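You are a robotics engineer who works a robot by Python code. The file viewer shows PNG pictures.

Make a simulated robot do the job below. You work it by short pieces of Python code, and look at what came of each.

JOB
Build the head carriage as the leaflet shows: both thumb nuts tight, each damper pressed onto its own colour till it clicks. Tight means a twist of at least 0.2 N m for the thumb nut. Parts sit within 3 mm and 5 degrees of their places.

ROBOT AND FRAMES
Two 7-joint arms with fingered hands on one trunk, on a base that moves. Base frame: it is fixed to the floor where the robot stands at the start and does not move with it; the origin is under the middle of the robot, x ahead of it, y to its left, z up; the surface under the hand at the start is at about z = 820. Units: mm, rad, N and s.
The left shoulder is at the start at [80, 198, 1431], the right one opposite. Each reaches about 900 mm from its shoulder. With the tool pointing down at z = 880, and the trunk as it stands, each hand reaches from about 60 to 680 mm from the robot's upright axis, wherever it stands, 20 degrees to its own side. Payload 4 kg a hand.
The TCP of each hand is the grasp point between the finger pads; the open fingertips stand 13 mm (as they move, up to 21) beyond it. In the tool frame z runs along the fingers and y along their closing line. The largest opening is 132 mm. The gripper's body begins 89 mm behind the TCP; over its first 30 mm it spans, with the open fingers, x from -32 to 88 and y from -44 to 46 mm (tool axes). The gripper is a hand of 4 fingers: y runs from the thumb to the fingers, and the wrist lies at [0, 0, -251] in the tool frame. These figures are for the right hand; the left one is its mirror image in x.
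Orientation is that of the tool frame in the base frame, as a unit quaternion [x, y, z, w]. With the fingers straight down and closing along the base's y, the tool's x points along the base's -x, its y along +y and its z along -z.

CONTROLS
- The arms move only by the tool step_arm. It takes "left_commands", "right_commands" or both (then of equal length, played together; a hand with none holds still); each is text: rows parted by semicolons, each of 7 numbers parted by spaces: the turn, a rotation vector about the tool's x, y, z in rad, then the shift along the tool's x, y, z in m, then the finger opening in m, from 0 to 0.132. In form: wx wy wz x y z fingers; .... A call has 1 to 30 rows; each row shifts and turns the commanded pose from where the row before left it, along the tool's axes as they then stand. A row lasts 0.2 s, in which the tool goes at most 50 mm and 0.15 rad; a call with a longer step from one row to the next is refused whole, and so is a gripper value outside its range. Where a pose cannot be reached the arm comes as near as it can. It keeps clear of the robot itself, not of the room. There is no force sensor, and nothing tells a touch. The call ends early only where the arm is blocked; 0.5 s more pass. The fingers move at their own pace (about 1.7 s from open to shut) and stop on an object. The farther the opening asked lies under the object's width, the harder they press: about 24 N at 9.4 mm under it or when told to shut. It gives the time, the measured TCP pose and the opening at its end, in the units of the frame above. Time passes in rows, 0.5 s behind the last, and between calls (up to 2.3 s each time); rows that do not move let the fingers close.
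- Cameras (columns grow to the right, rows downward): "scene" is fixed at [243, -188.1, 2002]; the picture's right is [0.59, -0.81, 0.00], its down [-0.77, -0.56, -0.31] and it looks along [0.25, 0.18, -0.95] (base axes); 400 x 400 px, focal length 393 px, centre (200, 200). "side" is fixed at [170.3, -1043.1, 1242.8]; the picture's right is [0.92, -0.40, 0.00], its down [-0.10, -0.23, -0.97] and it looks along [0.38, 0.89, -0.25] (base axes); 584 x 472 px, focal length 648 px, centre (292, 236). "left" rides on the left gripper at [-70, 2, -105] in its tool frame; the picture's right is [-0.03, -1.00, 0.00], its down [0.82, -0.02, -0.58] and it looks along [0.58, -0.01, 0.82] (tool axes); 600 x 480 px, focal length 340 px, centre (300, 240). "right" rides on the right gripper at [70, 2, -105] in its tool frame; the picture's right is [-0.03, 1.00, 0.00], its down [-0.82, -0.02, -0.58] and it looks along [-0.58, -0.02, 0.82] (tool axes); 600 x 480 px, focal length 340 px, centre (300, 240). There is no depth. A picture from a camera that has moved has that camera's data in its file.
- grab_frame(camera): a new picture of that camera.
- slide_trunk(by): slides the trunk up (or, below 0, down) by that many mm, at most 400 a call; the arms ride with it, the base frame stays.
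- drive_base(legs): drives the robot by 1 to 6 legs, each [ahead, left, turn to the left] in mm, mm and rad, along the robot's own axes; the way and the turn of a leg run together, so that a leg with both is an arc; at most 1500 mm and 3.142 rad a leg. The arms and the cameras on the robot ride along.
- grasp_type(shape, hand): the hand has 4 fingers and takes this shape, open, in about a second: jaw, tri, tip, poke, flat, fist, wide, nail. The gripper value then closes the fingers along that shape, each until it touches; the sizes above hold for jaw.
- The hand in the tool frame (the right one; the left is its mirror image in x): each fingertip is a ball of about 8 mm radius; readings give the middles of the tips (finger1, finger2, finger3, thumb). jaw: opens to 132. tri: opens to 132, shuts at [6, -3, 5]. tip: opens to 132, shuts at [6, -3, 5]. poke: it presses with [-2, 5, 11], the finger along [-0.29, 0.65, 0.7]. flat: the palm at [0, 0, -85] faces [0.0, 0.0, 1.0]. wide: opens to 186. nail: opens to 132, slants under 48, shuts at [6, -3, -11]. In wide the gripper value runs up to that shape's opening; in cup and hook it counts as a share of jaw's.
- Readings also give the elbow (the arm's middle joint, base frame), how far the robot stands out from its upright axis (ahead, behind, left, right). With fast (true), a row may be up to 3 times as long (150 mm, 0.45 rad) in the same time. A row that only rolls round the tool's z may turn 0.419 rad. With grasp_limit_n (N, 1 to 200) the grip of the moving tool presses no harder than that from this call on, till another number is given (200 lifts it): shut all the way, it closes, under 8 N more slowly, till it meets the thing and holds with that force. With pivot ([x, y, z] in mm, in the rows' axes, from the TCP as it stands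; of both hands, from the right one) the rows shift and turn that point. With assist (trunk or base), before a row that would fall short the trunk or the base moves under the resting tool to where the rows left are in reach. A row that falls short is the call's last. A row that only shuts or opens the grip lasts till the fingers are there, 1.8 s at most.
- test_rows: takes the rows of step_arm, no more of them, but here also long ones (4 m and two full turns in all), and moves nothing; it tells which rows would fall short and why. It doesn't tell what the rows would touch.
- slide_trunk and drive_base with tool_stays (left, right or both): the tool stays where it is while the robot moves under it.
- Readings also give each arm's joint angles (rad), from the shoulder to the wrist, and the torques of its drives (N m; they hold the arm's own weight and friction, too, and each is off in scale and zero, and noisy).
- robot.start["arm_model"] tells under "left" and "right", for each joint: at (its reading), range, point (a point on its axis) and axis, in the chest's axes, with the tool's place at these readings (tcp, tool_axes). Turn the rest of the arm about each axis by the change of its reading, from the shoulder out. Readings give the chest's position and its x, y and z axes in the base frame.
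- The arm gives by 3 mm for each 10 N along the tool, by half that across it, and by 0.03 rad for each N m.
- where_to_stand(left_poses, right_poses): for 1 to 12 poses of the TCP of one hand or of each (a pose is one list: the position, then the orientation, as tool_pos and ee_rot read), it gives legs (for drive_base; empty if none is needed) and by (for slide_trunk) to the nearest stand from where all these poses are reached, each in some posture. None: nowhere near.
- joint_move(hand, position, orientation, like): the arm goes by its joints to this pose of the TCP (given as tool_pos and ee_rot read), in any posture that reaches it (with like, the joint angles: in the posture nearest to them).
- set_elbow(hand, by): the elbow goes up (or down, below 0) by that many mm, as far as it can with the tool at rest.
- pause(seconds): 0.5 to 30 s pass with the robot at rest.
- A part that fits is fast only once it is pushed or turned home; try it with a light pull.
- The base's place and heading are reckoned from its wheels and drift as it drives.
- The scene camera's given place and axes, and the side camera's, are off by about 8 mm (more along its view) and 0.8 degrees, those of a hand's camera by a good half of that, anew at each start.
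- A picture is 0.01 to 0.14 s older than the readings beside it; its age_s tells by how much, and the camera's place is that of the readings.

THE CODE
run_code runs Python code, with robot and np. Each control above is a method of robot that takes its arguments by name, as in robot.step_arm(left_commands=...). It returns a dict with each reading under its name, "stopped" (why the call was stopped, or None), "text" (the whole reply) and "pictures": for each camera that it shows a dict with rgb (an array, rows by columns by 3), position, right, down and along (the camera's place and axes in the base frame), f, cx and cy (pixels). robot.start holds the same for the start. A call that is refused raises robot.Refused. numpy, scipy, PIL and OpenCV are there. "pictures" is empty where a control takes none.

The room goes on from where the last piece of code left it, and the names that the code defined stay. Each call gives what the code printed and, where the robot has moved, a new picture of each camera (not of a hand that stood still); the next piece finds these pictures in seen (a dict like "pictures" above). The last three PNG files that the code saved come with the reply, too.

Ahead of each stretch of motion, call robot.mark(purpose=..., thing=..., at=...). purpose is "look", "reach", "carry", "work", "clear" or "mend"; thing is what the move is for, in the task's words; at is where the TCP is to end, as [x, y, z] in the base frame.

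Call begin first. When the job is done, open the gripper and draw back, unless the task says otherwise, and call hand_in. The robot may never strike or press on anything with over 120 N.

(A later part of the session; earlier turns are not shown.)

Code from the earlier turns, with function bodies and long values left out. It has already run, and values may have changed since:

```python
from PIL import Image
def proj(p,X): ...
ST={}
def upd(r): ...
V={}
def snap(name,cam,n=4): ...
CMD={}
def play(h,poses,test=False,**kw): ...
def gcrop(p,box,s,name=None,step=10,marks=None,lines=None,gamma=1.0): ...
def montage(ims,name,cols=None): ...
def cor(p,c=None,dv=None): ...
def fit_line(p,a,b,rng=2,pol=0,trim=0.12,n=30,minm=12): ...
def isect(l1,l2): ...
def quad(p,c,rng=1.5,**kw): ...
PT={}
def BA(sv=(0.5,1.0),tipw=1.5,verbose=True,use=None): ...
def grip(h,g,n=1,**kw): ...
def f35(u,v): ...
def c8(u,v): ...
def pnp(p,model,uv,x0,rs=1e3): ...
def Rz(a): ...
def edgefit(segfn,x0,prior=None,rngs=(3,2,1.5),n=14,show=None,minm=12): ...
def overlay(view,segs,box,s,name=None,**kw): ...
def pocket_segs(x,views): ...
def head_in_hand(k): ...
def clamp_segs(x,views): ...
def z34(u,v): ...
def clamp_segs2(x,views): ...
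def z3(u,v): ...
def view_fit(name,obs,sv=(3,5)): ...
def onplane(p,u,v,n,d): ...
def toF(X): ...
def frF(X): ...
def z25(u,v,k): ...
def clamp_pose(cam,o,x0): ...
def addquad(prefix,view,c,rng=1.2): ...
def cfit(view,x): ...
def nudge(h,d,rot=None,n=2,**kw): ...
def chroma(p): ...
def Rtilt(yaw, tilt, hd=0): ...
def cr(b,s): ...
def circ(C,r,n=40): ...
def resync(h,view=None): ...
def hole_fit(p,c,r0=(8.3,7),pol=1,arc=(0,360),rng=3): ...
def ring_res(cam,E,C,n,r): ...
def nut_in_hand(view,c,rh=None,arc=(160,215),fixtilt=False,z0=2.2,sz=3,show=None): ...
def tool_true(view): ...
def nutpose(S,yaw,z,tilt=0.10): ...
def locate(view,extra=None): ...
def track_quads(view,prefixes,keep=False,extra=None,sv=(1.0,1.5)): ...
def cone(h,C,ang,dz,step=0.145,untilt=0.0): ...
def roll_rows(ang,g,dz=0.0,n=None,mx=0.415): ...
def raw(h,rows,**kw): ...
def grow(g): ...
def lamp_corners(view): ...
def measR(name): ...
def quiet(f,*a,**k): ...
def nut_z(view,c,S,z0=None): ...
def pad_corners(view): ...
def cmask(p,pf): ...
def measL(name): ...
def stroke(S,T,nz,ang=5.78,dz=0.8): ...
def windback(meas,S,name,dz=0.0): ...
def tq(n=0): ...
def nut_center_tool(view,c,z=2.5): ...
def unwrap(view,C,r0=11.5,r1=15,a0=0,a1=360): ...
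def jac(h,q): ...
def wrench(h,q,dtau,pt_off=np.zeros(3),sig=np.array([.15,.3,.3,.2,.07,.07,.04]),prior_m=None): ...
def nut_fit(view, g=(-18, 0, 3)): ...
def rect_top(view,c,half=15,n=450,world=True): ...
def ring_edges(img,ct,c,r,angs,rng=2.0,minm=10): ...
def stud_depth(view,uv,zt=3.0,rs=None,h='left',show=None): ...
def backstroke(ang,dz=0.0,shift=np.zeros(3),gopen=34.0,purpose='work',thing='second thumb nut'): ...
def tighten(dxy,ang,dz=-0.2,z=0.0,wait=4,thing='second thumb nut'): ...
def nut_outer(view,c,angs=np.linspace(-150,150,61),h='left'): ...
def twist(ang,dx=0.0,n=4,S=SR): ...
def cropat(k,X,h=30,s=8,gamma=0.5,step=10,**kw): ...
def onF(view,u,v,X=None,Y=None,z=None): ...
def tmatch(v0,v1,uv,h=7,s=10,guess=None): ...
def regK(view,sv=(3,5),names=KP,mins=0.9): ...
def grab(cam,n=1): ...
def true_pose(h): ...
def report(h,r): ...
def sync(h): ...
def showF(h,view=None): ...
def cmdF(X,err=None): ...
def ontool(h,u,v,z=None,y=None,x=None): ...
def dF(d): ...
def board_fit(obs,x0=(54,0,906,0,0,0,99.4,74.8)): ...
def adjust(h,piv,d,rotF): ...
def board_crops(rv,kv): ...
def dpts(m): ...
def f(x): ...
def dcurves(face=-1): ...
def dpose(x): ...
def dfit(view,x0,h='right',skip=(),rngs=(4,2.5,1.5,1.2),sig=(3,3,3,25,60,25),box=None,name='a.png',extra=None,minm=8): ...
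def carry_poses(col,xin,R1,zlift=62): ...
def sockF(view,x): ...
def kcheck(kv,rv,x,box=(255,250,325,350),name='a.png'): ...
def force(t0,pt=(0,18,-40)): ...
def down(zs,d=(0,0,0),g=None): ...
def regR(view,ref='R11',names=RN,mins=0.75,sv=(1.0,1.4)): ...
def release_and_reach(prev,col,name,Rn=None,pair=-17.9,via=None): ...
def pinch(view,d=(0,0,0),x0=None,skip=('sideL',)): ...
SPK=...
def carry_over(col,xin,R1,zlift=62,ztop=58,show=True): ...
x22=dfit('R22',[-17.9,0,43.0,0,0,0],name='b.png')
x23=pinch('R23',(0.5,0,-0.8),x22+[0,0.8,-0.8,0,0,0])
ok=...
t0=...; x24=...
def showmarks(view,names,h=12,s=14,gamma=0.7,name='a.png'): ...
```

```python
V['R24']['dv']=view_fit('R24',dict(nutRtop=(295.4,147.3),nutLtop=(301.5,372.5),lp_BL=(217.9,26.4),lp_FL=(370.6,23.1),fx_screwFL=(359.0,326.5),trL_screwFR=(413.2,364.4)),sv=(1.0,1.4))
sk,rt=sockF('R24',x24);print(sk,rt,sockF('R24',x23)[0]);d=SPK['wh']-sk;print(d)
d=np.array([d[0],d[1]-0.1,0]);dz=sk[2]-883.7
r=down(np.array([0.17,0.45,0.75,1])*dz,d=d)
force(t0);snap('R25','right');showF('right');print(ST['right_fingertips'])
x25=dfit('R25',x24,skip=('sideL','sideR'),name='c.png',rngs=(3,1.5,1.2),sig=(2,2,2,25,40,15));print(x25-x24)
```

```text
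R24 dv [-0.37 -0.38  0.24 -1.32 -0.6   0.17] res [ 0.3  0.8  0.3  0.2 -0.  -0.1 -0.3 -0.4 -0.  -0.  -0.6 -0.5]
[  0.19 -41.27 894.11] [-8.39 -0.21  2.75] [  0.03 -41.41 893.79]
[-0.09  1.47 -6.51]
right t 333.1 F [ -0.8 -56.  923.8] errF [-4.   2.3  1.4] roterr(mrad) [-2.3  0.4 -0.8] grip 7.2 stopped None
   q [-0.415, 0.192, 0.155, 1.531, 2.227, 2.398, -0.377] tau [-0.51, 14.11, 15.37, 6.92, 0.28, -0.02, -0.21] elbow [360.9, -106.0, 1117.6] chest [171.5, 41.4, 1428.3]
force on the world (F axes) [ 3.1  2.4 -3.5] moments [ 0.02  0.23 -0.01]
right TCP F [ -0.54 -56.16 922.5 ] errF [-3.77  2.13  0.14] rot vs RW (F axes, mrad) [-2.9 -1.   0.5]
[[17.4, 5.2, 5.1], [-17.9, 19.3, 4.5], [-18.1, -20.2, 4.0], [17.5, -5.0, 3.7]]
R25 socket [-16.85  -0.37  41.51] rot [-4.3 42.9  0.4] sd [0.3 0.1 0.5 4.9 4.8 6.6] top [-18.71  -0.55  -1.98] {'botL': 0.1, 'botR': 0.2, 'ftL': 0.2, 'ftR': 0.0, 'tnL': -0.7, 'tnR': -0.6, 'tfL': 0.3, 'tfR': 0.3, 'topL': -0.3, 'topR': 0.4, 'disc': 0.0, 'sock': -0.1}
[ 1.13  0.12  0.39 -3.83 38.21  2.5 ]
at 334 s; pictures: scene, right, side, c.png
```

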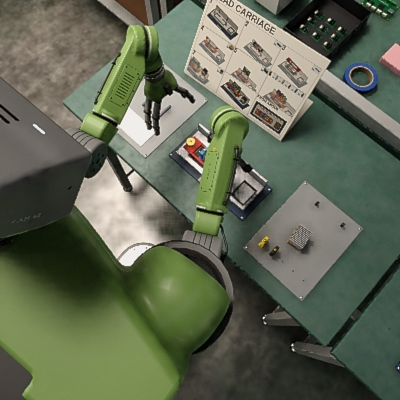

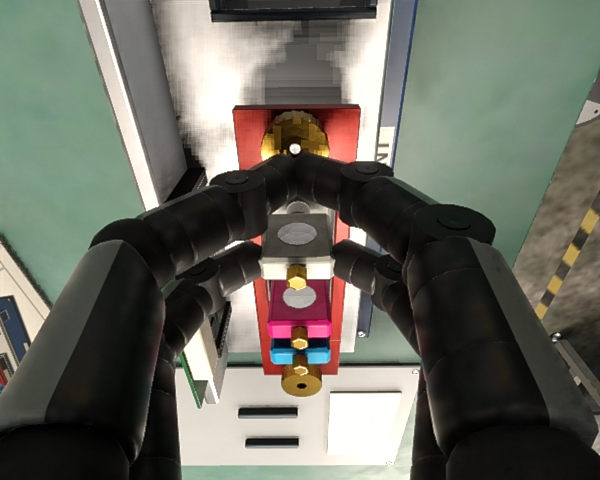

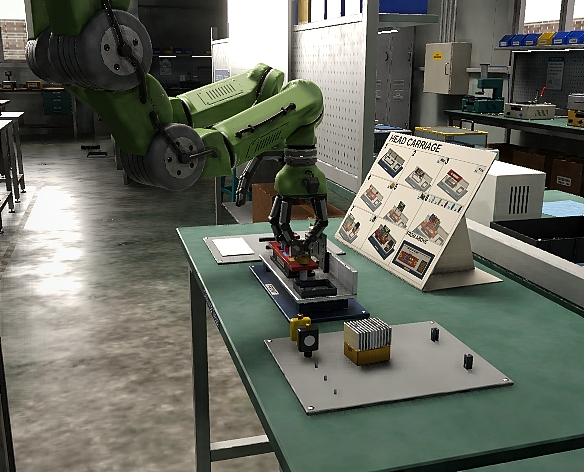

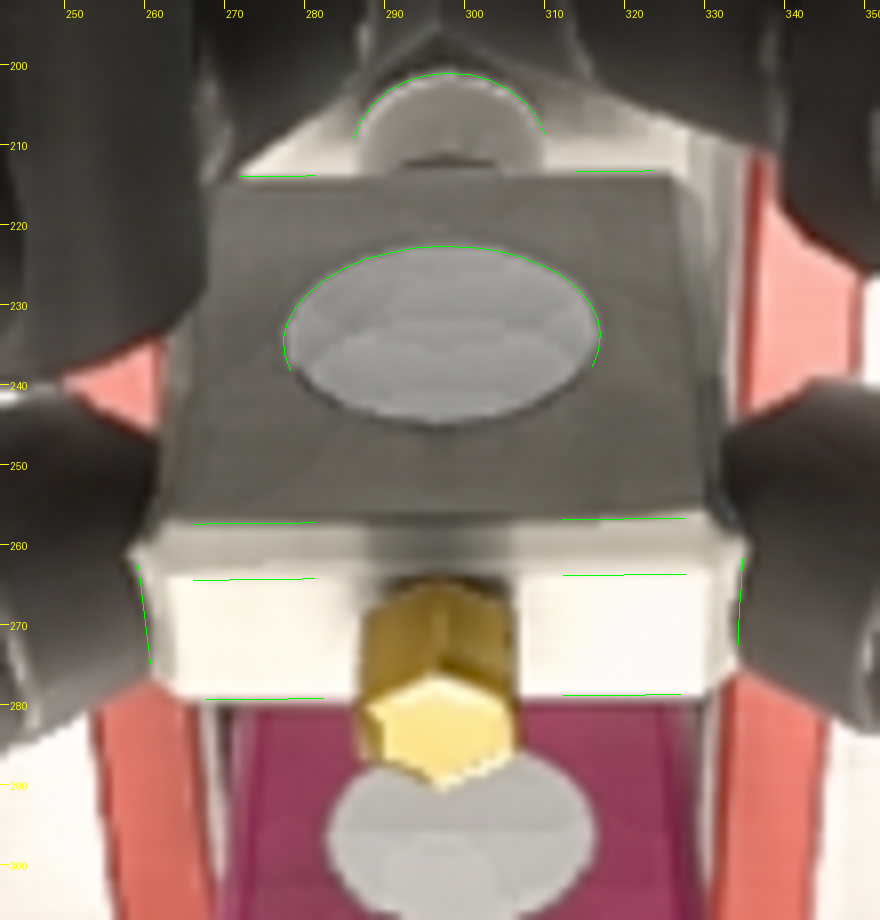

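```python
regR('R25',ref='R24',names=['nutLtop','lp_BL','lp_FL','fx_screwFL','trL_screwFR','nutRtop']);sk,rt=sockF('R25',x25);print(sk,rt)
T,R=tool_true('R25');o,Rd=dpose(x25);top=toF(T+R@(o+Rd@[0,0,38]));print('pinch point',top)
```

```text
['nutLtop', 'lp_BL', 'lp_FL', 'fx_screwFL']
R25 dv [ 0.23 -0.99  1.39  0.07 -0.13 -0.18] res [ 0.1 -0.  -0.1 -0.1  0.1  0.  -0.1  0.2]
[  0.24 -40.37 882.34] [-45.8    3.22  -0.18]
pinch point [  0.36 -38.63 920.3 ]
at 334 s; pictures: none, as the robot has not moved
```

```python
robot.mark(purpose='work',thing='white damper',at=[float(x) for x in frF([0.3,-57.8,921.5])])
r=down([0.5,3,6,9,11],d=(0.2,-1.7,0));force(t0);snap('R26','right')
x26=dfit('R26',x25,skip=('sideL','sideR'),name=None,rngs=(3,1.5,1.2),sig=(2,2,2,25,40,15));RN3=['nutLtop','lp_BL','lp_FL','fx_screwFL','trL_screwFR','nutRtop']
regR('R26',ref='R24',names=RN3);print(sockF('R26',x26))
r=down([-4,-8,-10.5,-11.7]);force(t0);snap('R27','right');showF('right')
x27=dfit('R27',x26,skip=('sideL','sideR'),name='c.png',rngs=(3,1.5,1.2),sig=(2,2,2,25,40,15))
regR('R27',ref='R24',names=RN3);print(sockF('R27',x27))
```

```text
right t 335.1 F [ -0.3 -56.6 919.7] errF [-3.8  3.4  8.3] roterr(mrad) [ 7.2 -7.2  2. ] grip 7.9 stopped None
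   q [-0.407, 0.192, 0.141, 1.531, 2.265, 2.356, -0.354] tau [-0.18, 7.86, 7.98, 2.36, -0.04, -0.62, -0.19] elbow [356.3, -108.8, 1116.2] chest [169.3, 41.8, 1429.5]
force on the world (F axes) [  5.6   3.1 -21.7] moments [0.16 0.2  0.01]
R26 socket [-16.69   0.44  38.03] rot [-7.3 16.4 -2.8] sd [0.2 0.1 0.4 3.6 4.4 6.4] top [-17.41   0.12  -5.49] {'botL': 0.1, 'botR': 0.6, 'ftL': 0.2, 'ftR': 0.2, 'tnL': -0.7, 'tnR': -1.0, 'tfL': 0.1, 'tfR': 0.2, 'topL': 0.0, 'topR': -0.1, 'disc': -0.1, 'sock': -0.1}
['nutLtop', 'lp_BL', 'lp_FL', 'fx_screwFL']
R26 dv [-0.44 -1.05  0.08 -0.22  0.11 -0.41] res [ 0.1 -0.1 -0.1 -0.2  0.1  0.1 -0.1  0.1]
(array([  0.06, -41.27, 881.41]), array([-7.83,  0.27,  4.68]))
right t 336.7 F [ -1.  -57.7 921.6] errF [-4.4  2.3 -1.5] roterr(mrad) [-6.4  2.1 -0.8] grip 7.6 stopped None
   q [-0.412, 0.187, 0.157, 1.531, 2.229, 2.395, -0.377] tau [-0.2, 15.76, 19.01, 8.47, -0.18, 0.0, -0.14] elbow [362.2, -109.4, 1118.0] chest [172.0, 42.8, 1429.1]
force on the world (F axes) [1.9 0.5 4.2] moments [-0.19  0.12 -0.1 ]
right TCP F [ -0.73 -58.07 924.95] errF [-4.16  1.91  1.89] rot vs RW (F axes, mrad) [-3.7 -1.2  1.1]
R27 socket [-18.06   0.02  41.36] rot [-2.   9.5 -6. ] sd [0.4 0.1 0.7 4.9 5.2 7.1] top [-18.47  -0.07  -2.17] {'botL': 0.3, 'botR': 0.4, 'ftL': 0.1, 'ftR': -0.0, 'tnL': -0.9, 'tnR': -0.5, 'tfL': 0.4, 'tfR': 1.0, 'topL': -0.5, 'topR': 0.2, 'disc': -0.0, 'sock': -0.1}
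['nutLtop', 'lp_BL', 'lp_FL', 'fx_screwFL']
R27 dv [ 0.34 -0.79 -2.2  -0.74 -0.2  -0.55] res [ 0.  -0.   0.  -0.1  0.   0.1 -0.3 -0.2]
(array([  0.21, -40.56, 880.9 ]), array([-14.59,   0.57,   6.82]))
at 337 s; pictures: scene, side, c.png
```

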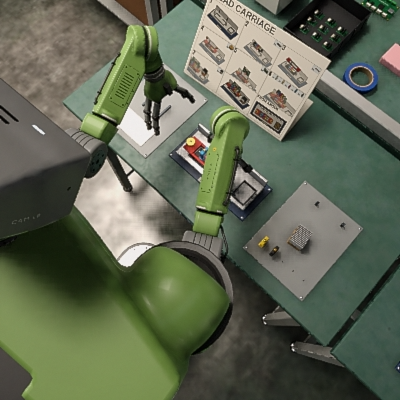

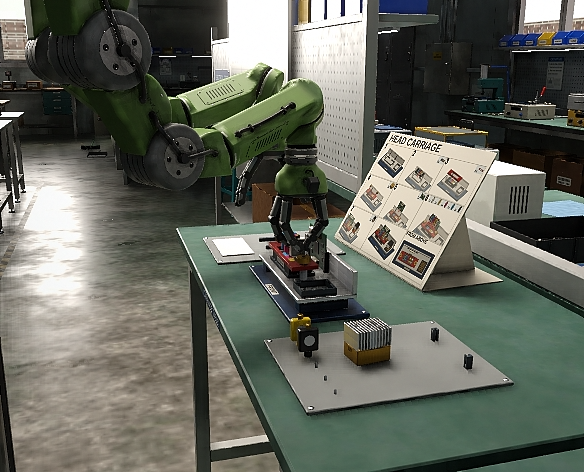

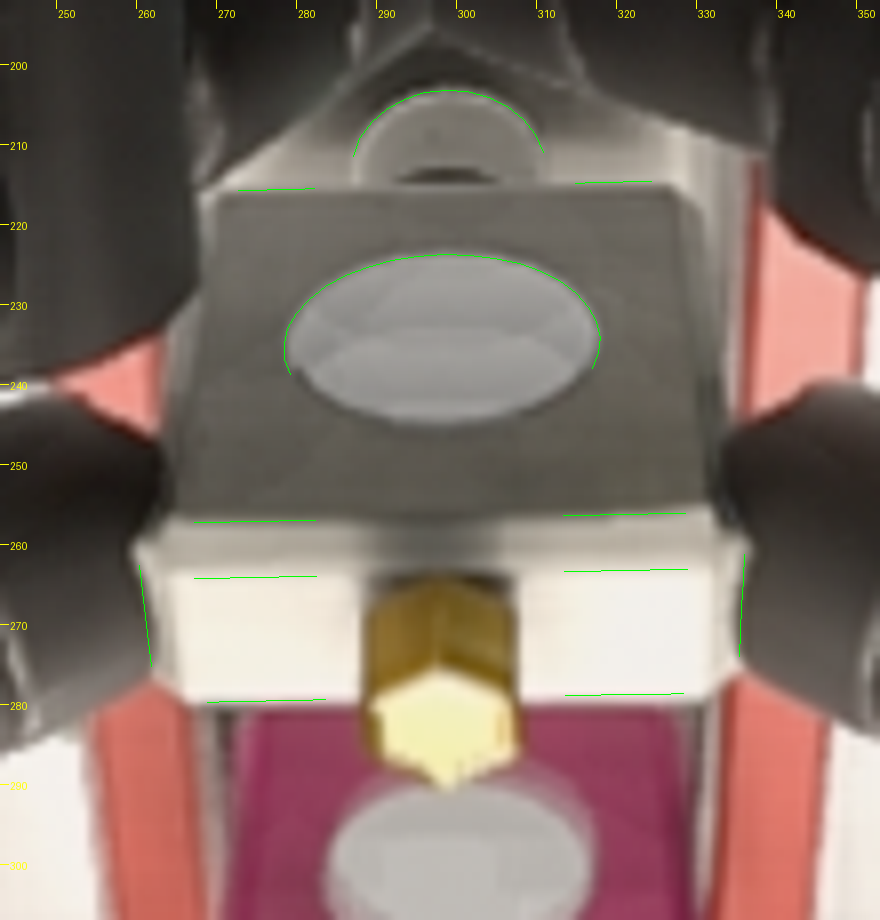

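```python
snap('R28','right');showF('right');snap('K22','left')
r=upd(robot.pause(seconds=0.5));report('right',r);force(t0)
x28=dfit('R28',x27,skip=('sideL','sideR'),name=None,rngs=(3,1.5,1.2),sig=(2,2,2,25,40,15))
regR('R28',ref='R24',names=RN3);print(sockF('R28',x28))
def nipz(view,uv,Y): return onF(view,*uv,Y=Y).round(2)
montage([gcrop(V[k],(270,255,330,385),8,gamma=0.8) for k in('R25','R26','R28')],'a.png')
gcrop(V['K22'],(255,290,325,360),12,'b.png',step=5)
```

```text
right TCP F [  1.39 -57.07 925.63] errF [-2.03  2.92  2.57] rot vs RW (F axes, mrad) [-2.5 -0.   0.4]
right t 340.6 F [  1.5 -58.8 923.4] errF [-2.   1.2  0.3] roterr(mrad) [-1.  -1.1  0.7] grip 7.6 stopped None
   q [-0.41, 0.187, 0.161, 1.532, 2.225, 2.402, -0.384] tau [-0.35, 13.1, 15.17, 6.85, 0.12, 0.19, -0.1] elbow [362.2, -109.4, 1118.0] chest [171.9, 42.7, 1429.5]
force on the world (F axes) [ 1.5  1.1 -2.8] moments [-0.    0.14 -0.14]
R28 socket [-18.07   0.13  40.92] rot [-3.4  6.1 -2.4] sd [0.3 0.2 0.6 5.6 4.7 6.3] top [-18.33  -0.02  -2.61] {'botL': 0.1, 'botR': 0.1, 'ftL': 0.2, 'ftR': 0.1, 'tnL': -0.9, 'tnR': -0.1, 'tfL': 0.2, 'tfR': 0.8, 'topL': -0.3, 'topR': 0.5, 'disc': 0.1, 'sock': -0.0}
['nutLtop', 'fx_screwFL', 'trL_screwFR']
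R28 dv [-1.27 -1.   -1.12 -0.44  0.39  0.58] res [ 0.  -0.2 -0.3 -0.   0.6  0. ]
(array([  0.02, -40.32, 883.5 ]), array([-9.06,  3.66,  3.44]))
at 341 s; pictures: scene, side, a.png, b.png
```

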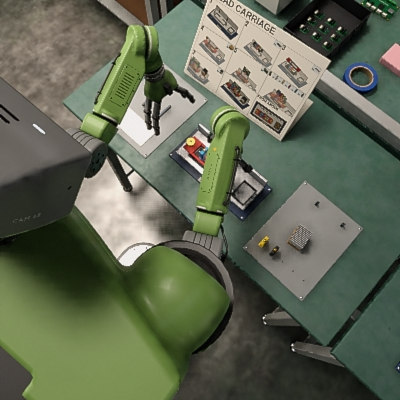

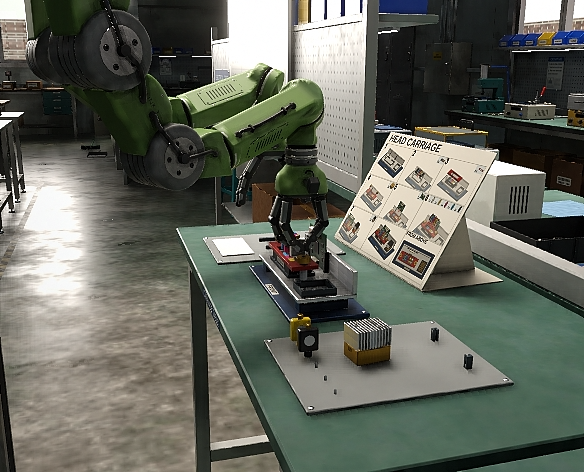

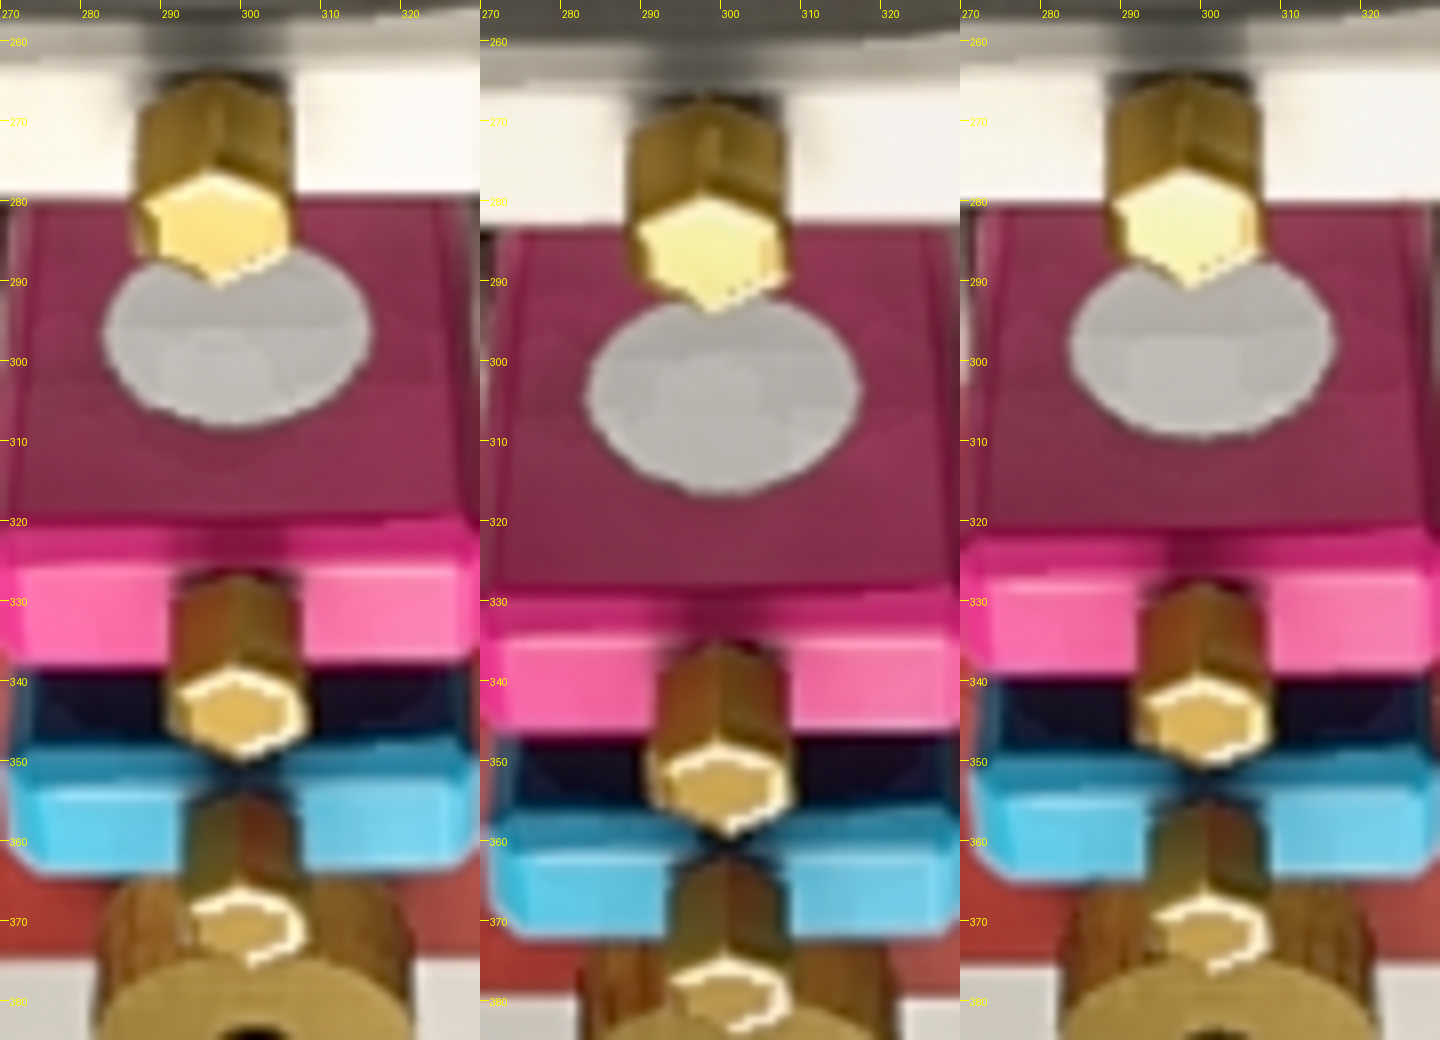

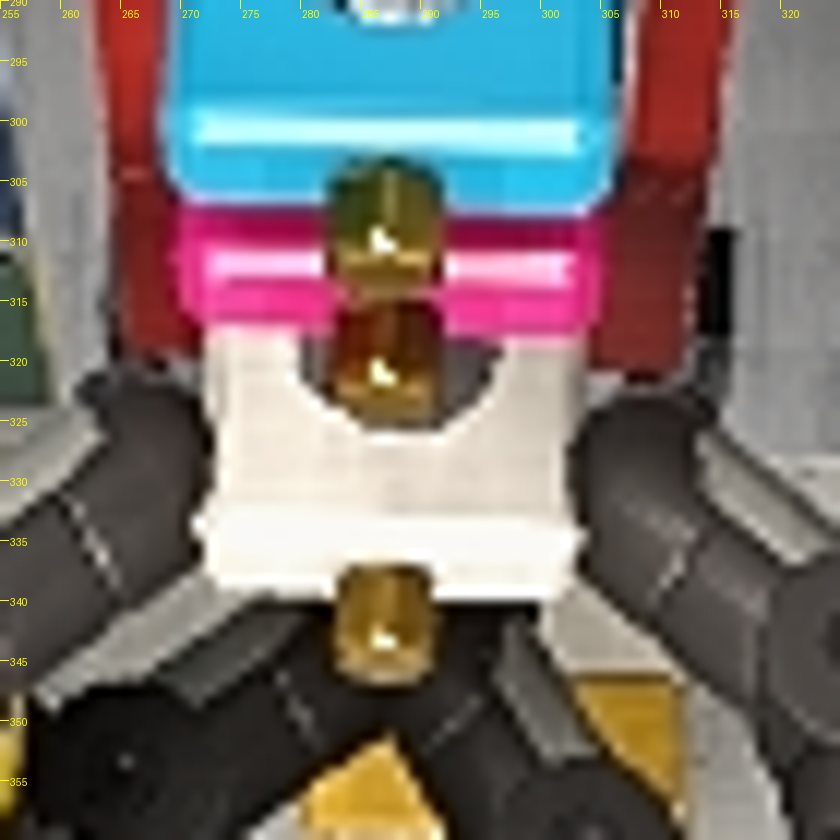

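```python
robot.mark(purpose='mend',thing='white damper',at=[float(x) for x in frF([0.3,-57.8,935])])
r=down([-2.5,-6,-9,-10.5]);snap('R29','right');showF('right');t0=np.array(ST['right_joint torques'])
x29=dfit('R29',x28,skip=('sideL','sideR'),name='c.png',rngs=(3,1.5,1.2),sig=(2,2,2,25,40,15))
regR('R29',ref='R24',names=RN3);print(sockF('R29',x29))
for v,a,b in(('R25',(296.8,283.2),(299.3,344.2)),('R26',(299,286.3),(300.3,353.3)),('R28',(298.5,283.3),(300.2,345.3))): print(v,nipz(v,a,-39.8),nipz(v,b,0))
```

```text
right t 341.9 F [ -0.6 -58.7 934.9] errF [-4.   1.3  1.3] roterr(mrad) [-1.  -1.1  0.7] grip 7.6 stopped None
   q [-0.412, 0.178, 0.19, 1.543, 2.182, 2.461, -0.426] tau [-0.91, 12.82, 16.55, 6.57, -0.01, 0.19, -0.15] elbow [361.0, -107.3, 1119.0] chest [171.9, 42.7, 1429.5]
right TCP F [ -0.78 -57.31 934.34] errF [-4.21  2.68  0.78] rot vs RW (F axes, mrad) [-2.3  0.8  0.5]
R29 socket [-17.94   0.42  40.85] rot [-10.7   8.1  -4.1] sd [0.3 0.2 0.6 6.5 5.6 6.9] top [-18.3   -0.04  -2.67] {'botL': -0.2, 'botR': -0.1, 'ftL': 0.3, 'ftR': 0.0, 'tnL': -0.8, 'tnR': -0.2, 'tfL': 0.2, 'tfR': 0.7, 'topL': -0.3, 'topR': 0.5, 'disc': -0.0, 'sock': 0.9}
['nutLtop', 'lp_BL', 'lp_FL', 'fx_screwFL', 'trL_screwFR', 'nutRtop']
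R29 dv [ 0.31 -1.48  0.97  0.2  -0.24  0.06] res [ 0.1  0.2 -0.2 -0.1  0.   0.2 -0.  -0.   0.   0.1  0.1 -0.2]
(array([ -0.73, -40.86, 894.43]), array([-10.2 ,  11.29,   4.66]))
R25 [  0.37 -39.8  934.03] [  0.39  -0.   930.39]
R26 [ -0.08 -39.8  929.92] [  0.23   0.   930.31]
R28 [  0.13 -39.8  933.39] [  0.33   0.   930.66]
at 342 s; pictures: scene, right, side, c.png
```

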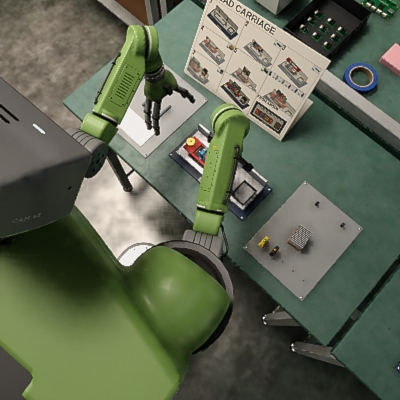

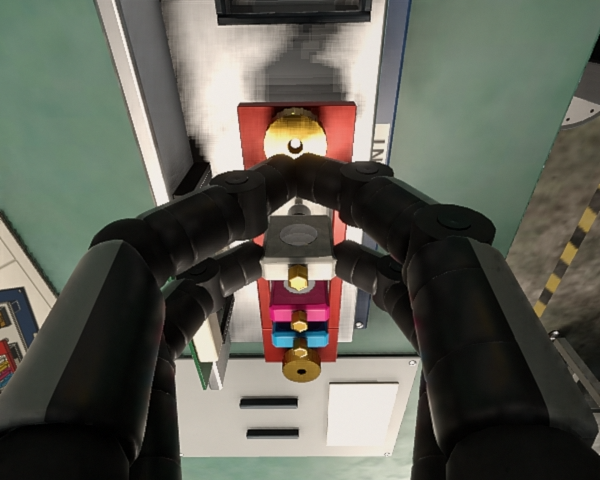

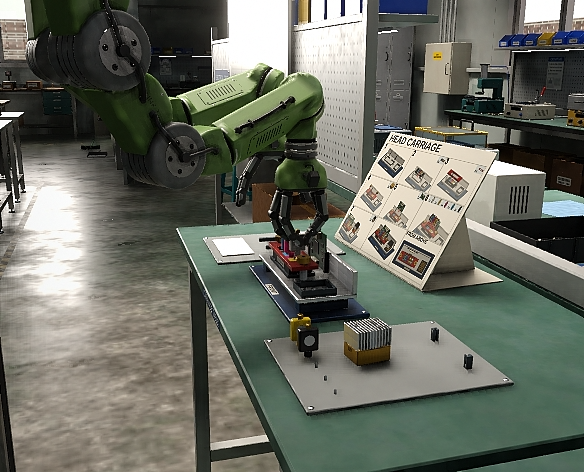

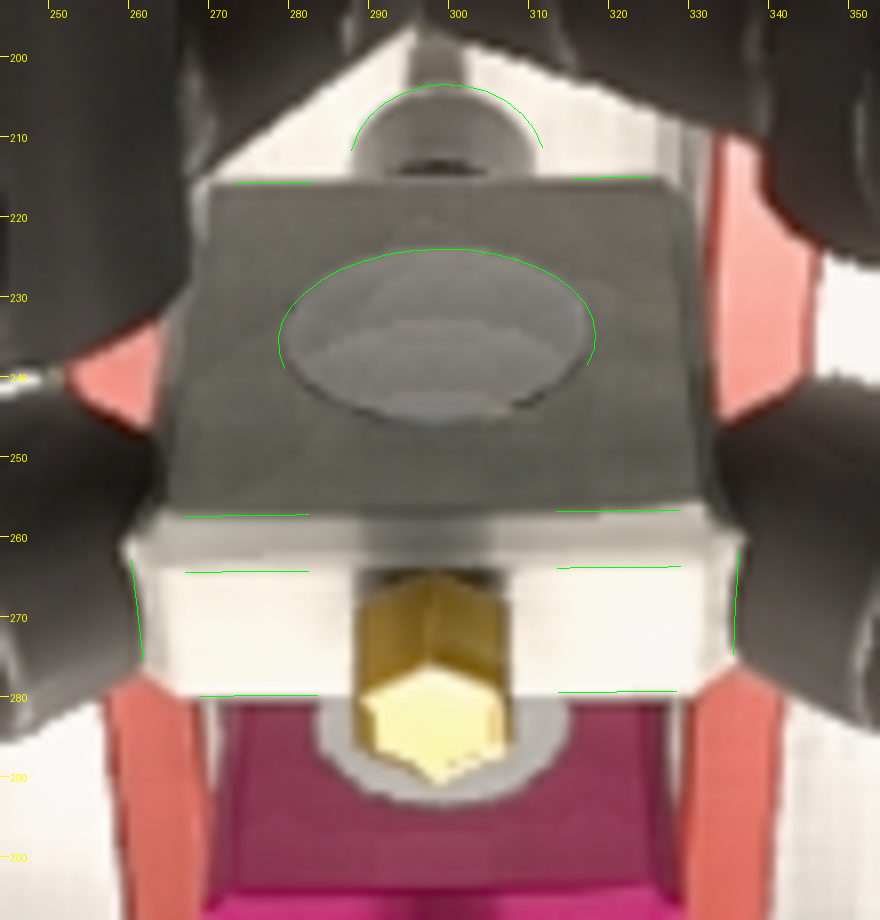

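```python
r=down([2,5,8,10.3],d=(0.5,0,0));force(t0);snap('R30','right');showF('right')
x30=dfit('R30',x28,skip=('sideL','sideR'),name=None,rngs=(3,1.5,1.2),sig=(2,2,2,25,40,15))
regR('R30',ref='R24',names=RN3);print(sockF('R30',x30))
T,R=tool_true('R30');o,Rd=dpose(x30);print('pinch point',toF(T+R@(o+Rd@[0,0,38])))
```

```text
right t 345.5 F [ -0.  -58.1 924.7] errF [-4.   1.8  1.4] roterr(mrad) [-1.  -1.1  0.7] grip 7.6 stopped None
   q [-0.41, 0.185, 0.164, 1.532, 2.224, 2.405, -0.387] tau [-0.5, 13.09, 15.45, 7.27, 0.14, -0.1, 0.01] elbow [363.0, -110.2, 1117.4] chest [171.8, 42.8, 1429.5]
force on the world (F axes) [ 1.9  0.8 -2.2] moments [ 0.29 -0.05 -0.12]
right TCP F [ -0.32 -58.93 924.55] errF [-4.25  1.05  1.29] rot vs RW (F axes, mrad) [-2.1  0.1  2.2]
R30 socket [-18.49   0.16  40.88] rot [-4.1 -4.4 -0.4] sd [0.3 0.2 0.6 5.6 4.8 6.7] top [-18.29  -0.02  -2.64] {'botL': 0.0, 'botR': 0.2, 'ftL': 0.3, 'ftR': 0.0, 'tnL': -0.7, 'tnR': -0.6, 'tfL': 0.2, 'tfR': 0.6, 'topL': -0.2, 'topR': 0.6, 'disc': 0.0, 'sock': 0.0}
['nutLtop', 'lp_BL', 'lp_FL', 'fx_screwFL', 'trL_screwFR']
R30 dv [ 0.49 -0.52  0.5   0.03 -0.12 -0.7 ] res [-0.  -0.  -0.1 -0.1  0.1  0.1 -0.3  0.1  0.1  0.1]
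(array([  0.09, -40.98, 884.13]), array([2.36, 4.09, 1.85]))
pinch point [  0.25 -41.07 922.13]
at 346 s; pictures: scene, right, side
```

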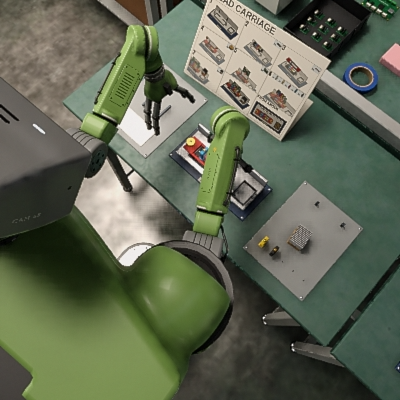

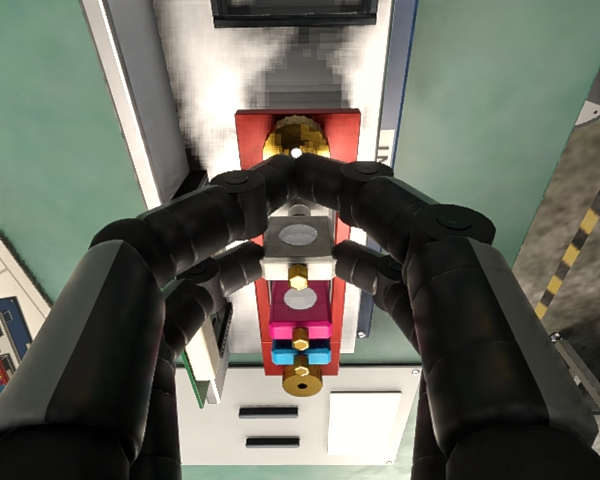

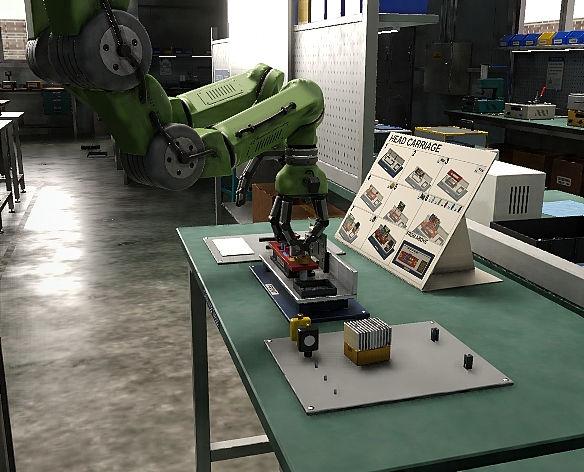

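```python
robot.mark(purpose='work',thing='white damper',at=[float(x) for x in frF([0.3,-57.8,921])])
r=down([3,6,9,11,12,12],d=(0,0.3,0));force(t0)
r=down([-4,-8,-11,-12]);force(t0)
for i in range(2):
    r=upd(robot.pause(seconds=0.6));report('right',r);force(t0)
snap('R31','right');regR('R31',ref='R24',names=RN3)
x31=dfit('R31',x28,skip=('sideL','sideR'),name=None,rngs=(3,1.5,1.2),sig=(2,2,2,25,40,15));print(sockF('R31',x31))
gcrop(V['R31'],(270,255,330,385),8,'a.png',gamma=0.8)
```

```text
right t 347.4 F [  0.5 -57.5 919.2] errF [-3.4  2.2  7.9] roterr(mrad) [10.2 -4.6  2. ] grip 8.0 stopped None
   q [-0.407, 0.195, 0.145, 1.52, 2.267, 2.354, -0.354] tau [-0.63, 9.42, 8.93, 3.7, 0.2, -0.63, -0.05] elbow [359.7, -110.6, 1115.4] chest [167.7, 41.7, 1429.0]
force on the world (F axes) [  5.1   3.2 -17.7] moments [ 0.4   0.06 -0.01]
right t 348.8 F [  0.7 -58.6 924.4] errF [-3.2  1.1  1.1] roterr(mrad) [-1.  -1.1  0.7] grip 7.8 stopped None
   q [-0.41, 0.187, 0.168, 1.529, 2.224, 2.405, -0.387] tau [0.31, 13.52, 15.59, 6.93, 0.1, -0.05, -0.03] elbow [359.8, -106.0, 1119.8] chest [171.0, 42.0, 1428.8]
force on the world (F axes) [ 2.5 -0.5 -1.6] moments [ 0.49  0.23 -0.08]
right t 349.5 F [  0.6 -58.6 924.1] errF [-3.3  1.1  0.8] roterr(mrad) [-1.  -1.1  0.7] grip 7.8 stopped None
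   q [-0.41, 0.185, 0.168, 1.529, 2.224, 2.405, -0.386] tau [-0.66, 13.94, 16.24, 7.25, 0.13, -0.08, -0.14] elbow [359.8, -106.0, 1119.8] chest [171.2, 42.0, 1428.7]
force on the world (F axes) [ 1.9  0.8 -0.6] moments [0.19 0.05 0.02]
right t 350.1 F [  0.6 -58.5 924. ] errF [-3.3  1.2  0.7] roterr(mrad) [-1.  -1.1  0.7] grip 7.8 stopped None
   q [-0.41, 0.185, 0.168, 1.529, 2.224, 2.405, -0.386] tau [0.06, 13.51, 16.44, 6.43, 0.06, 0.2, -0.15] elbow [359.8, -106.0, 1119.8] chest [171.2, 42.1, 1428.7]
force on the world (F axes) [ 1.2 -1.1  0.2] moments [0.32 0.31 0.  ]
['nutLtop', 'lp_BL', 'lp_FL', 'fx_screwFL', 'trL_screwFR']
R31 dv [ 0.58 -0.36  0.53  0.01 -0.16 -0.63] res [-0.   0.  -0.1 -0.2  0.1  0.1 -0.3 -0.1  0.1  0.1]
R31 socket [-17.67   0.44  40.27] rot [-6.1  6.1 -4.8] sd [0.3 0.2 0.6 6.4 4.9 6.6] top [-17.94   0.18  -3.26] {'botL': 0.1, 'botR': 0.1, 'ftL': 0.1, 'ftR': 0.1, 'tnL': -0.7, 'tnR': -0.3, 'tfL': 0.2, 'tfR': 0.5, 'topL': -0.7, 'topR': 0.3, 'disc': -0.0, 'sock': -0.0}
(array([  0.24, -41.1 , 885.17]), array([-8.29,  5.88,  6.38]))
at 351 s; pictures: scene, side, a.png
```

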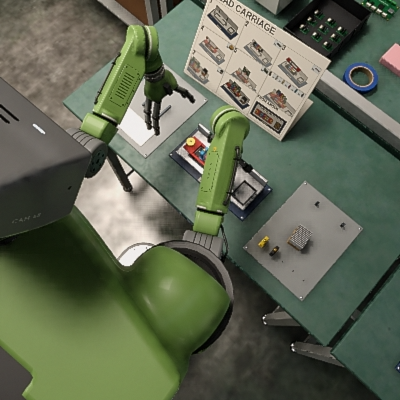

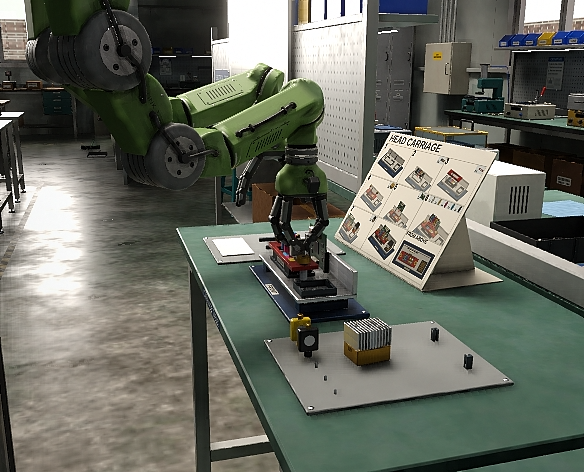

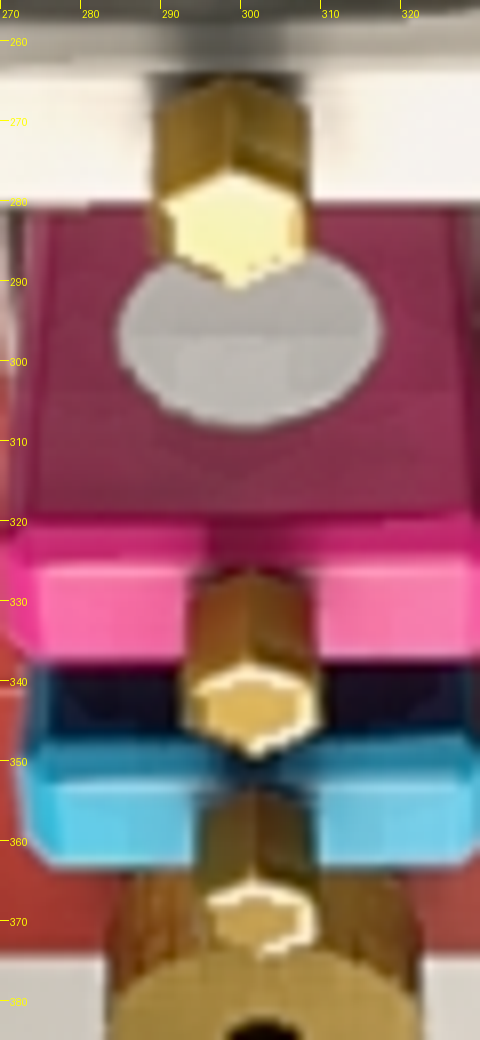

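```python
robot.mark(purpose='mend',thing='white damper',at=[float(x) for x in frF([0.3,-57.8,933])])
r=down([-3,-6.5,-8.5])
robot.mark(purpose='work',thing='white damper',at=[float(x) for x in frF([0.3,-57.8,920.5])])
r=down([2,5,8,11]);F=force(t0);print(CMD['right'][0][2])
if F[2]>-7:
    r=down([3,6,9,11,11.5,11.5]);force(t0);snap('R32','right',2);regR('R32',ref='R24',names=RN3)
    x32=dfit('R32',x28+[1,0,-2,0,0,0],skip=('sideL','sideR'),name=None,rngs=(4,2.5,1.5,1.2),sig=(2,2,2,25,40,15));print(sockF('R32',x32),ST['right_fingertips'])
    gcrop(V['R32'],(270,255,330,385),8,'a.png',gamma=0.8)
```

```text
right t 351.7 F [  0.5 -58.7 933.2] errF [-3.4  1.   1.4] roterr(mrad) [-1.  -1.1  0.7] grip 7.8 stopped None
   q [-0.412, 0.18, 0.188, 1.536, 2.192, 2.449, -0.417] tau [-0.6, 13.74, 15.95, 5.66, 0.08, 0.04, -0.06] elbow [358.4, -108.8, 1119.5] chest [171.2, 42.0, 1428.7]
right t 352.8 F [  0.7 -56.7 922.6] errF [-3.2  2.9  1.8] roterr(mrad) [-2.3  0.4  0.7] grip 7.8 stopped None
   q [-0.414, 0.187, 0.162, 1.524, 2.234, 2.391, -0.374] tau [-0.58, 13.41, 15.54, 7.32, 0.22, -0.01, -0.12] elbow [360.2, -104.0, 1119.7] chest [171.3, 42.1, 1428.7]
force on the world (F axes) [ 1.4  0.5 -1.1] moments [ 0.3   0.02 -0.  ]
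920.7601822179063
right t 354.1 F [  0.3 -59.5 918.7] errF [-3.6  0.2  9.4] roterr(mrad) [ 8.7 -5.9  0.7] grip 8.0 stopped None
   q [-0.405, 0.192, 0.147, 1.52, 2.274, 2.347, -0.351] tau [0.28, 7.16, 7.59, 2.69, 0.09, -0.62, -0.15] elbow [357.5, -107.6, 1114.9] chest [167.6, 42.1, 1428.5]
force on the world (F axes) [  4.6   0.8 -20.1] moments [0.73 0.16 0.08]
['nutLtop', 'lp_BL', 'lp_FL', 'fx_screwFL']
R32 dv [-0.32 -0.33 -0.03  0.02  0.09 -0.08] res [ 0.  -0.1  0.   0.1  0.  -0.1 -0.1  0.2]
R32 socket [-16.68   1.    37.71] rot [-7.9 14.6 -0.4] sd [0.2 0.1 0.4 3.8 4.6 6.5] top [-17.32   0.65  -5.81] {'botL': 0.2, 'botR': 0.5, 'ftL': 0.3, 'ftR': 0.1, 'tnL': -0.6, 'tnR': -0.5, 'tfL': -0.1, 'tfR': 0.2, 'topL': 0.1, 'topR': -0.2, 'disc': -0.1, 'sock': -0.2}
(array([  0.03, -41.06, 881.38]), array([-4.23,  0.23,  2.07])) [[17.4, 5.2, 5.1], [-18.5, 20.4, 3.5], [-18.3, -19.4, 2.8], [17.5, -5.0, 3.7]]
at 354 s; pictures: scene, right, side, a.png
```

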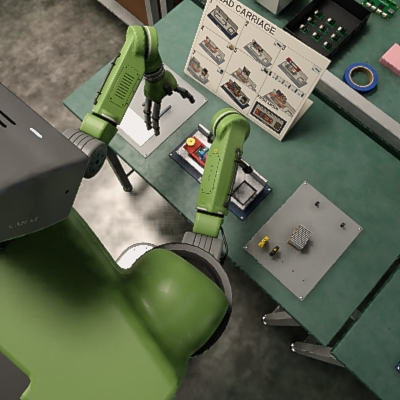

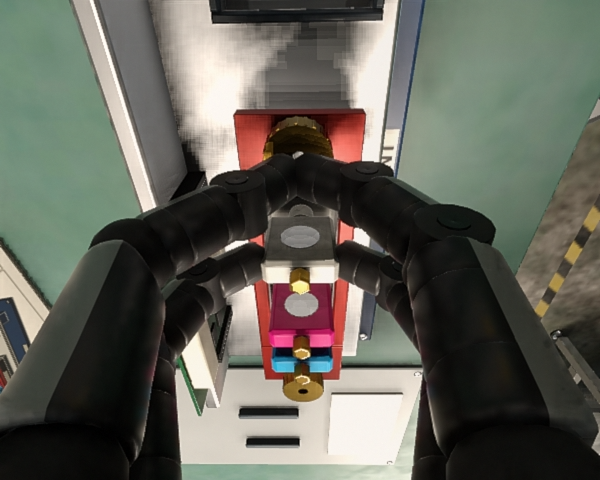

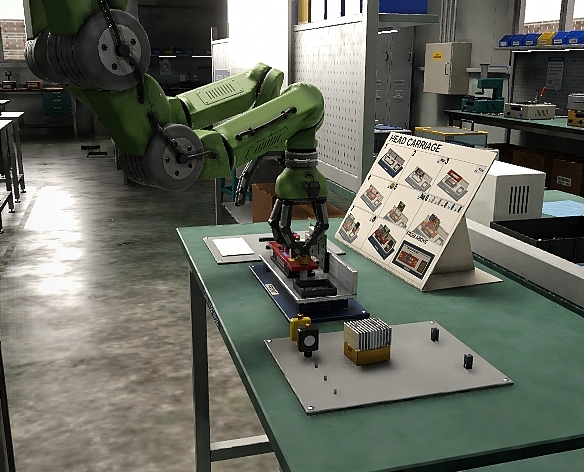

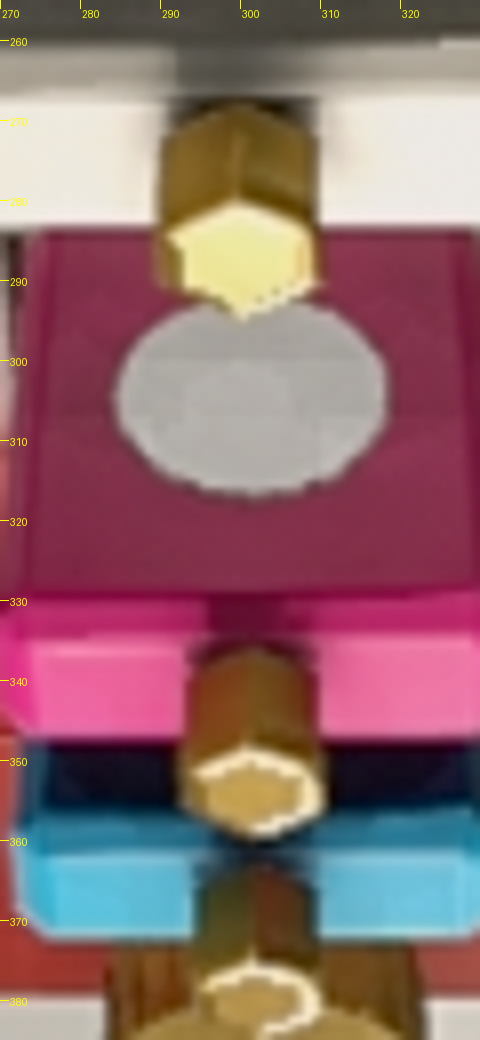

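```python
def nip_uv(view,guess,ref='R26',refuv=(299,286.3)):
    uv,sc=tmatch(ref,view,refuv,h=9,s=7,guess=guess);return uv
r=down([-4,-8,-10.3,-11.5]);force(t0)
for i in range(2):
    r=upd(robot.pause(seconds=0.6));report('right',r);force(t0)
snap('R33','right',2);regR('R33',ref='R24',names=RN3)
for v in('R32','R33','R31'):
    uv=nip_uv(v,(299,285));print(v,np.round(uv,1),nipz(v,uv,-39.8),tool_true(v)[0][2])
gcrop(V['R33'],(270,255,330,385),8,'a.png',gamma=0.8)
```

```text
right t 357.6 F [  0.2 -58.1 920.9] errF [-3.8  1.6  0.1] roterr(mrad) [-3.8 -0.9 -0.8] grip 8.0 stopped None
   q [-0.412, 0.187, 0.162, 1.522, 2.238, 2.384, -0.372] tau [-0.21, 14.51, 17.53, 7.16, -0.2, 0.09, -0.25] elbow [360.6, -109.1, 1117.4] chest [171.7, 43.2, 1428.9]
force on the world (F axes) [ 0.7 -1.4  3.2] moments [0.08 0.2  0.1 ]
right t 358.2 F [  0.2 -58.1 921. ] errF [-3.8  1.6  0.2] roterr(mrad) [-5.1  0.6  0.7] grip 8.0 stopped None
   q [-0.412, 0.187, 0.162, 1.522, 2.238, 2.384, -0.37] tau [0.31, 15.39, 17.94, 7.58, -0.12, -0.13, -0.18] elbow [357.8, -107.0, 1118.3] chest [171.5, 43.2, 1429.0]
force on the world (F axes) [ 2.5 -1.1  3. ] moments [0.3  0.3  0.06]
right t 358.9 F [  0.2 -58.1 921. ] errF [-3.8  1.6  0.2] roterr(mrad) [-5.1  0.6  0.7] grip 8.0 stopped None
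   q [-0.412, 0.187, 0.161, 1.522, 2.238, 2.384, -0.37] tau [0.29, 15.02, 18.05, 7.65, -0.01, -0.11, -0.15] elbow [357.8, -107.0, 1118.3] chest [171.5, 43.2, 1429.0]
force on the world (F axes) [ 2.4 -0.9  2.7] moments [0.37 0.27 0.03]
['nutLtop', 'lp_BL', 'lp_FL', 'fx_screwFL']
R33 dv [-0.2  -0.9  -0.02 -0.24 -0.06  0.15] res [ 0.3 -0.1 -0.1 -0.1  0.   0.  -0.1  0.1]
R32 [300.4 286.9] [ -0.11 -39.8  930.05] 918.9166288748238
R33 [299.9 283.1] [  0.13 -39.8  930.  ] 921.2716275962143
R31 [299.4 283.1] [  0.32 -39.8  933.85] 925.4780191562544
at 359 s; pictures: scene, side, a.png
```

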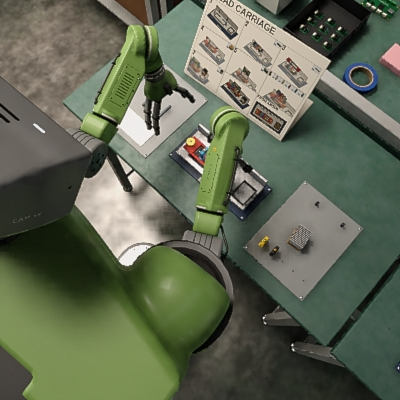

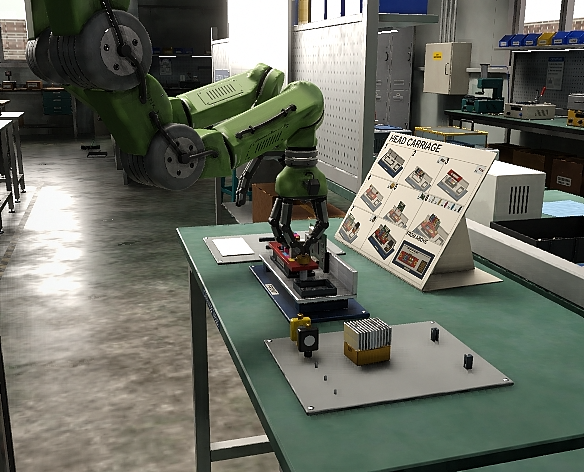

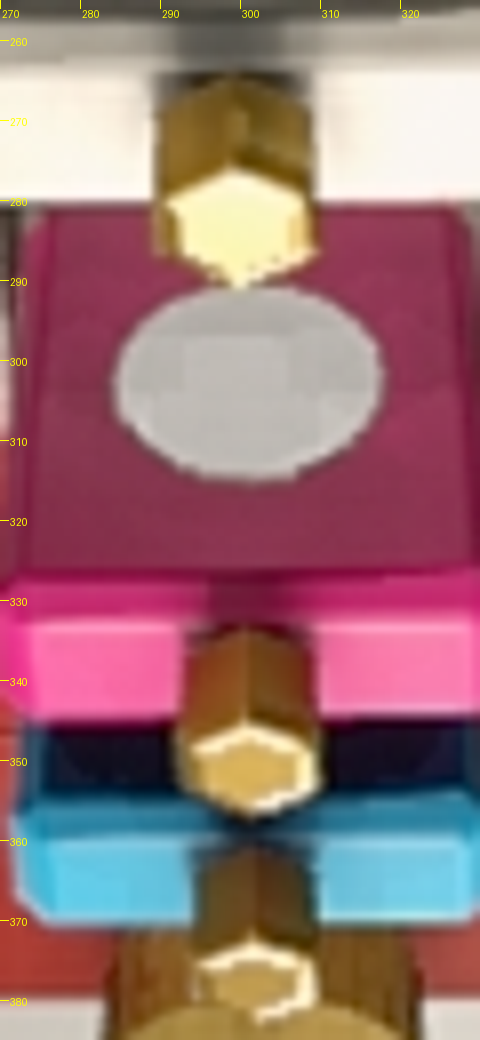

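```python
p,R,g=CMD['right'];Cw=p+R@np.array([-18,0.3,0])
r=play('right',cone('right',Cw,0.06,0.0));force(t0)
snap('R34','right',2);regR('R34',ref='R24',names=RN3)
uv=nip_uv('R34',(299,284));print(np.round(uv,1),nipz('R34',uv,-39.8))
x34=dfit('R34',x31,skip=('sideL','sideR'),name='a.png',rngs=(3,1.5,1.2),sig=(2,2,2,25,40,60));print(sockF('R34',x34))
```

```text
right t 361.8 F [  2.  -58.3 922. ] errF [-3.   1.3  1.2] roterr(mrad) [-0.7  4.6 -1.3] grip 8.0 stopped None
   q [-0.408, 0.19, 0.168, 1.511, 2.239, 2.389, -0.435] tau [0.33, 13.09, 16.53, 6.65, 0.23, 0.26, -0.19] elbow [362.0, -105.2, 1119.7] chest [171.4, 42.3, 1428.7]
force on the world (F axes) [ 0.9 -1.7  0.5] moments [0.54 0.34 0.04]
['nutLtop', 'lp_BL', 'lp_FL', 'trL_screwFR']
R34 dv [ 0.8  -0.55  0.68 -0.08 -0.04  0.18] res [ 0.  -0.1 -0.3 -0.5  0.   0.6  0.3  0. ]
[299.6 283.8] [  0.15 -39.8  931.65]
R34 socket [-17.53   0.48  40.16] rot [-0.9 11.4 -3.2] sd [0.3 0.1 0.5 4.7 4.5 6.8] top [-18.03   0.44  -3.37] {'botL': 0.0, 'botR': 0.3, 'ftL': 0.1, 'ftR': 0.0, 'tnL': -0.7, 'tnR': -0.4, 'tfL': 0.4, 'tfR': 0.1, 'topL': -0.2, 'topR': 0.3, 'disc': -0.0, 'sock': -0.1}
(array([ -0.03, -40.63, 882.19]), array([-10.74,   4.89,  63.18]))
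at 362 s; pictures: scene, right, side, a.png
```

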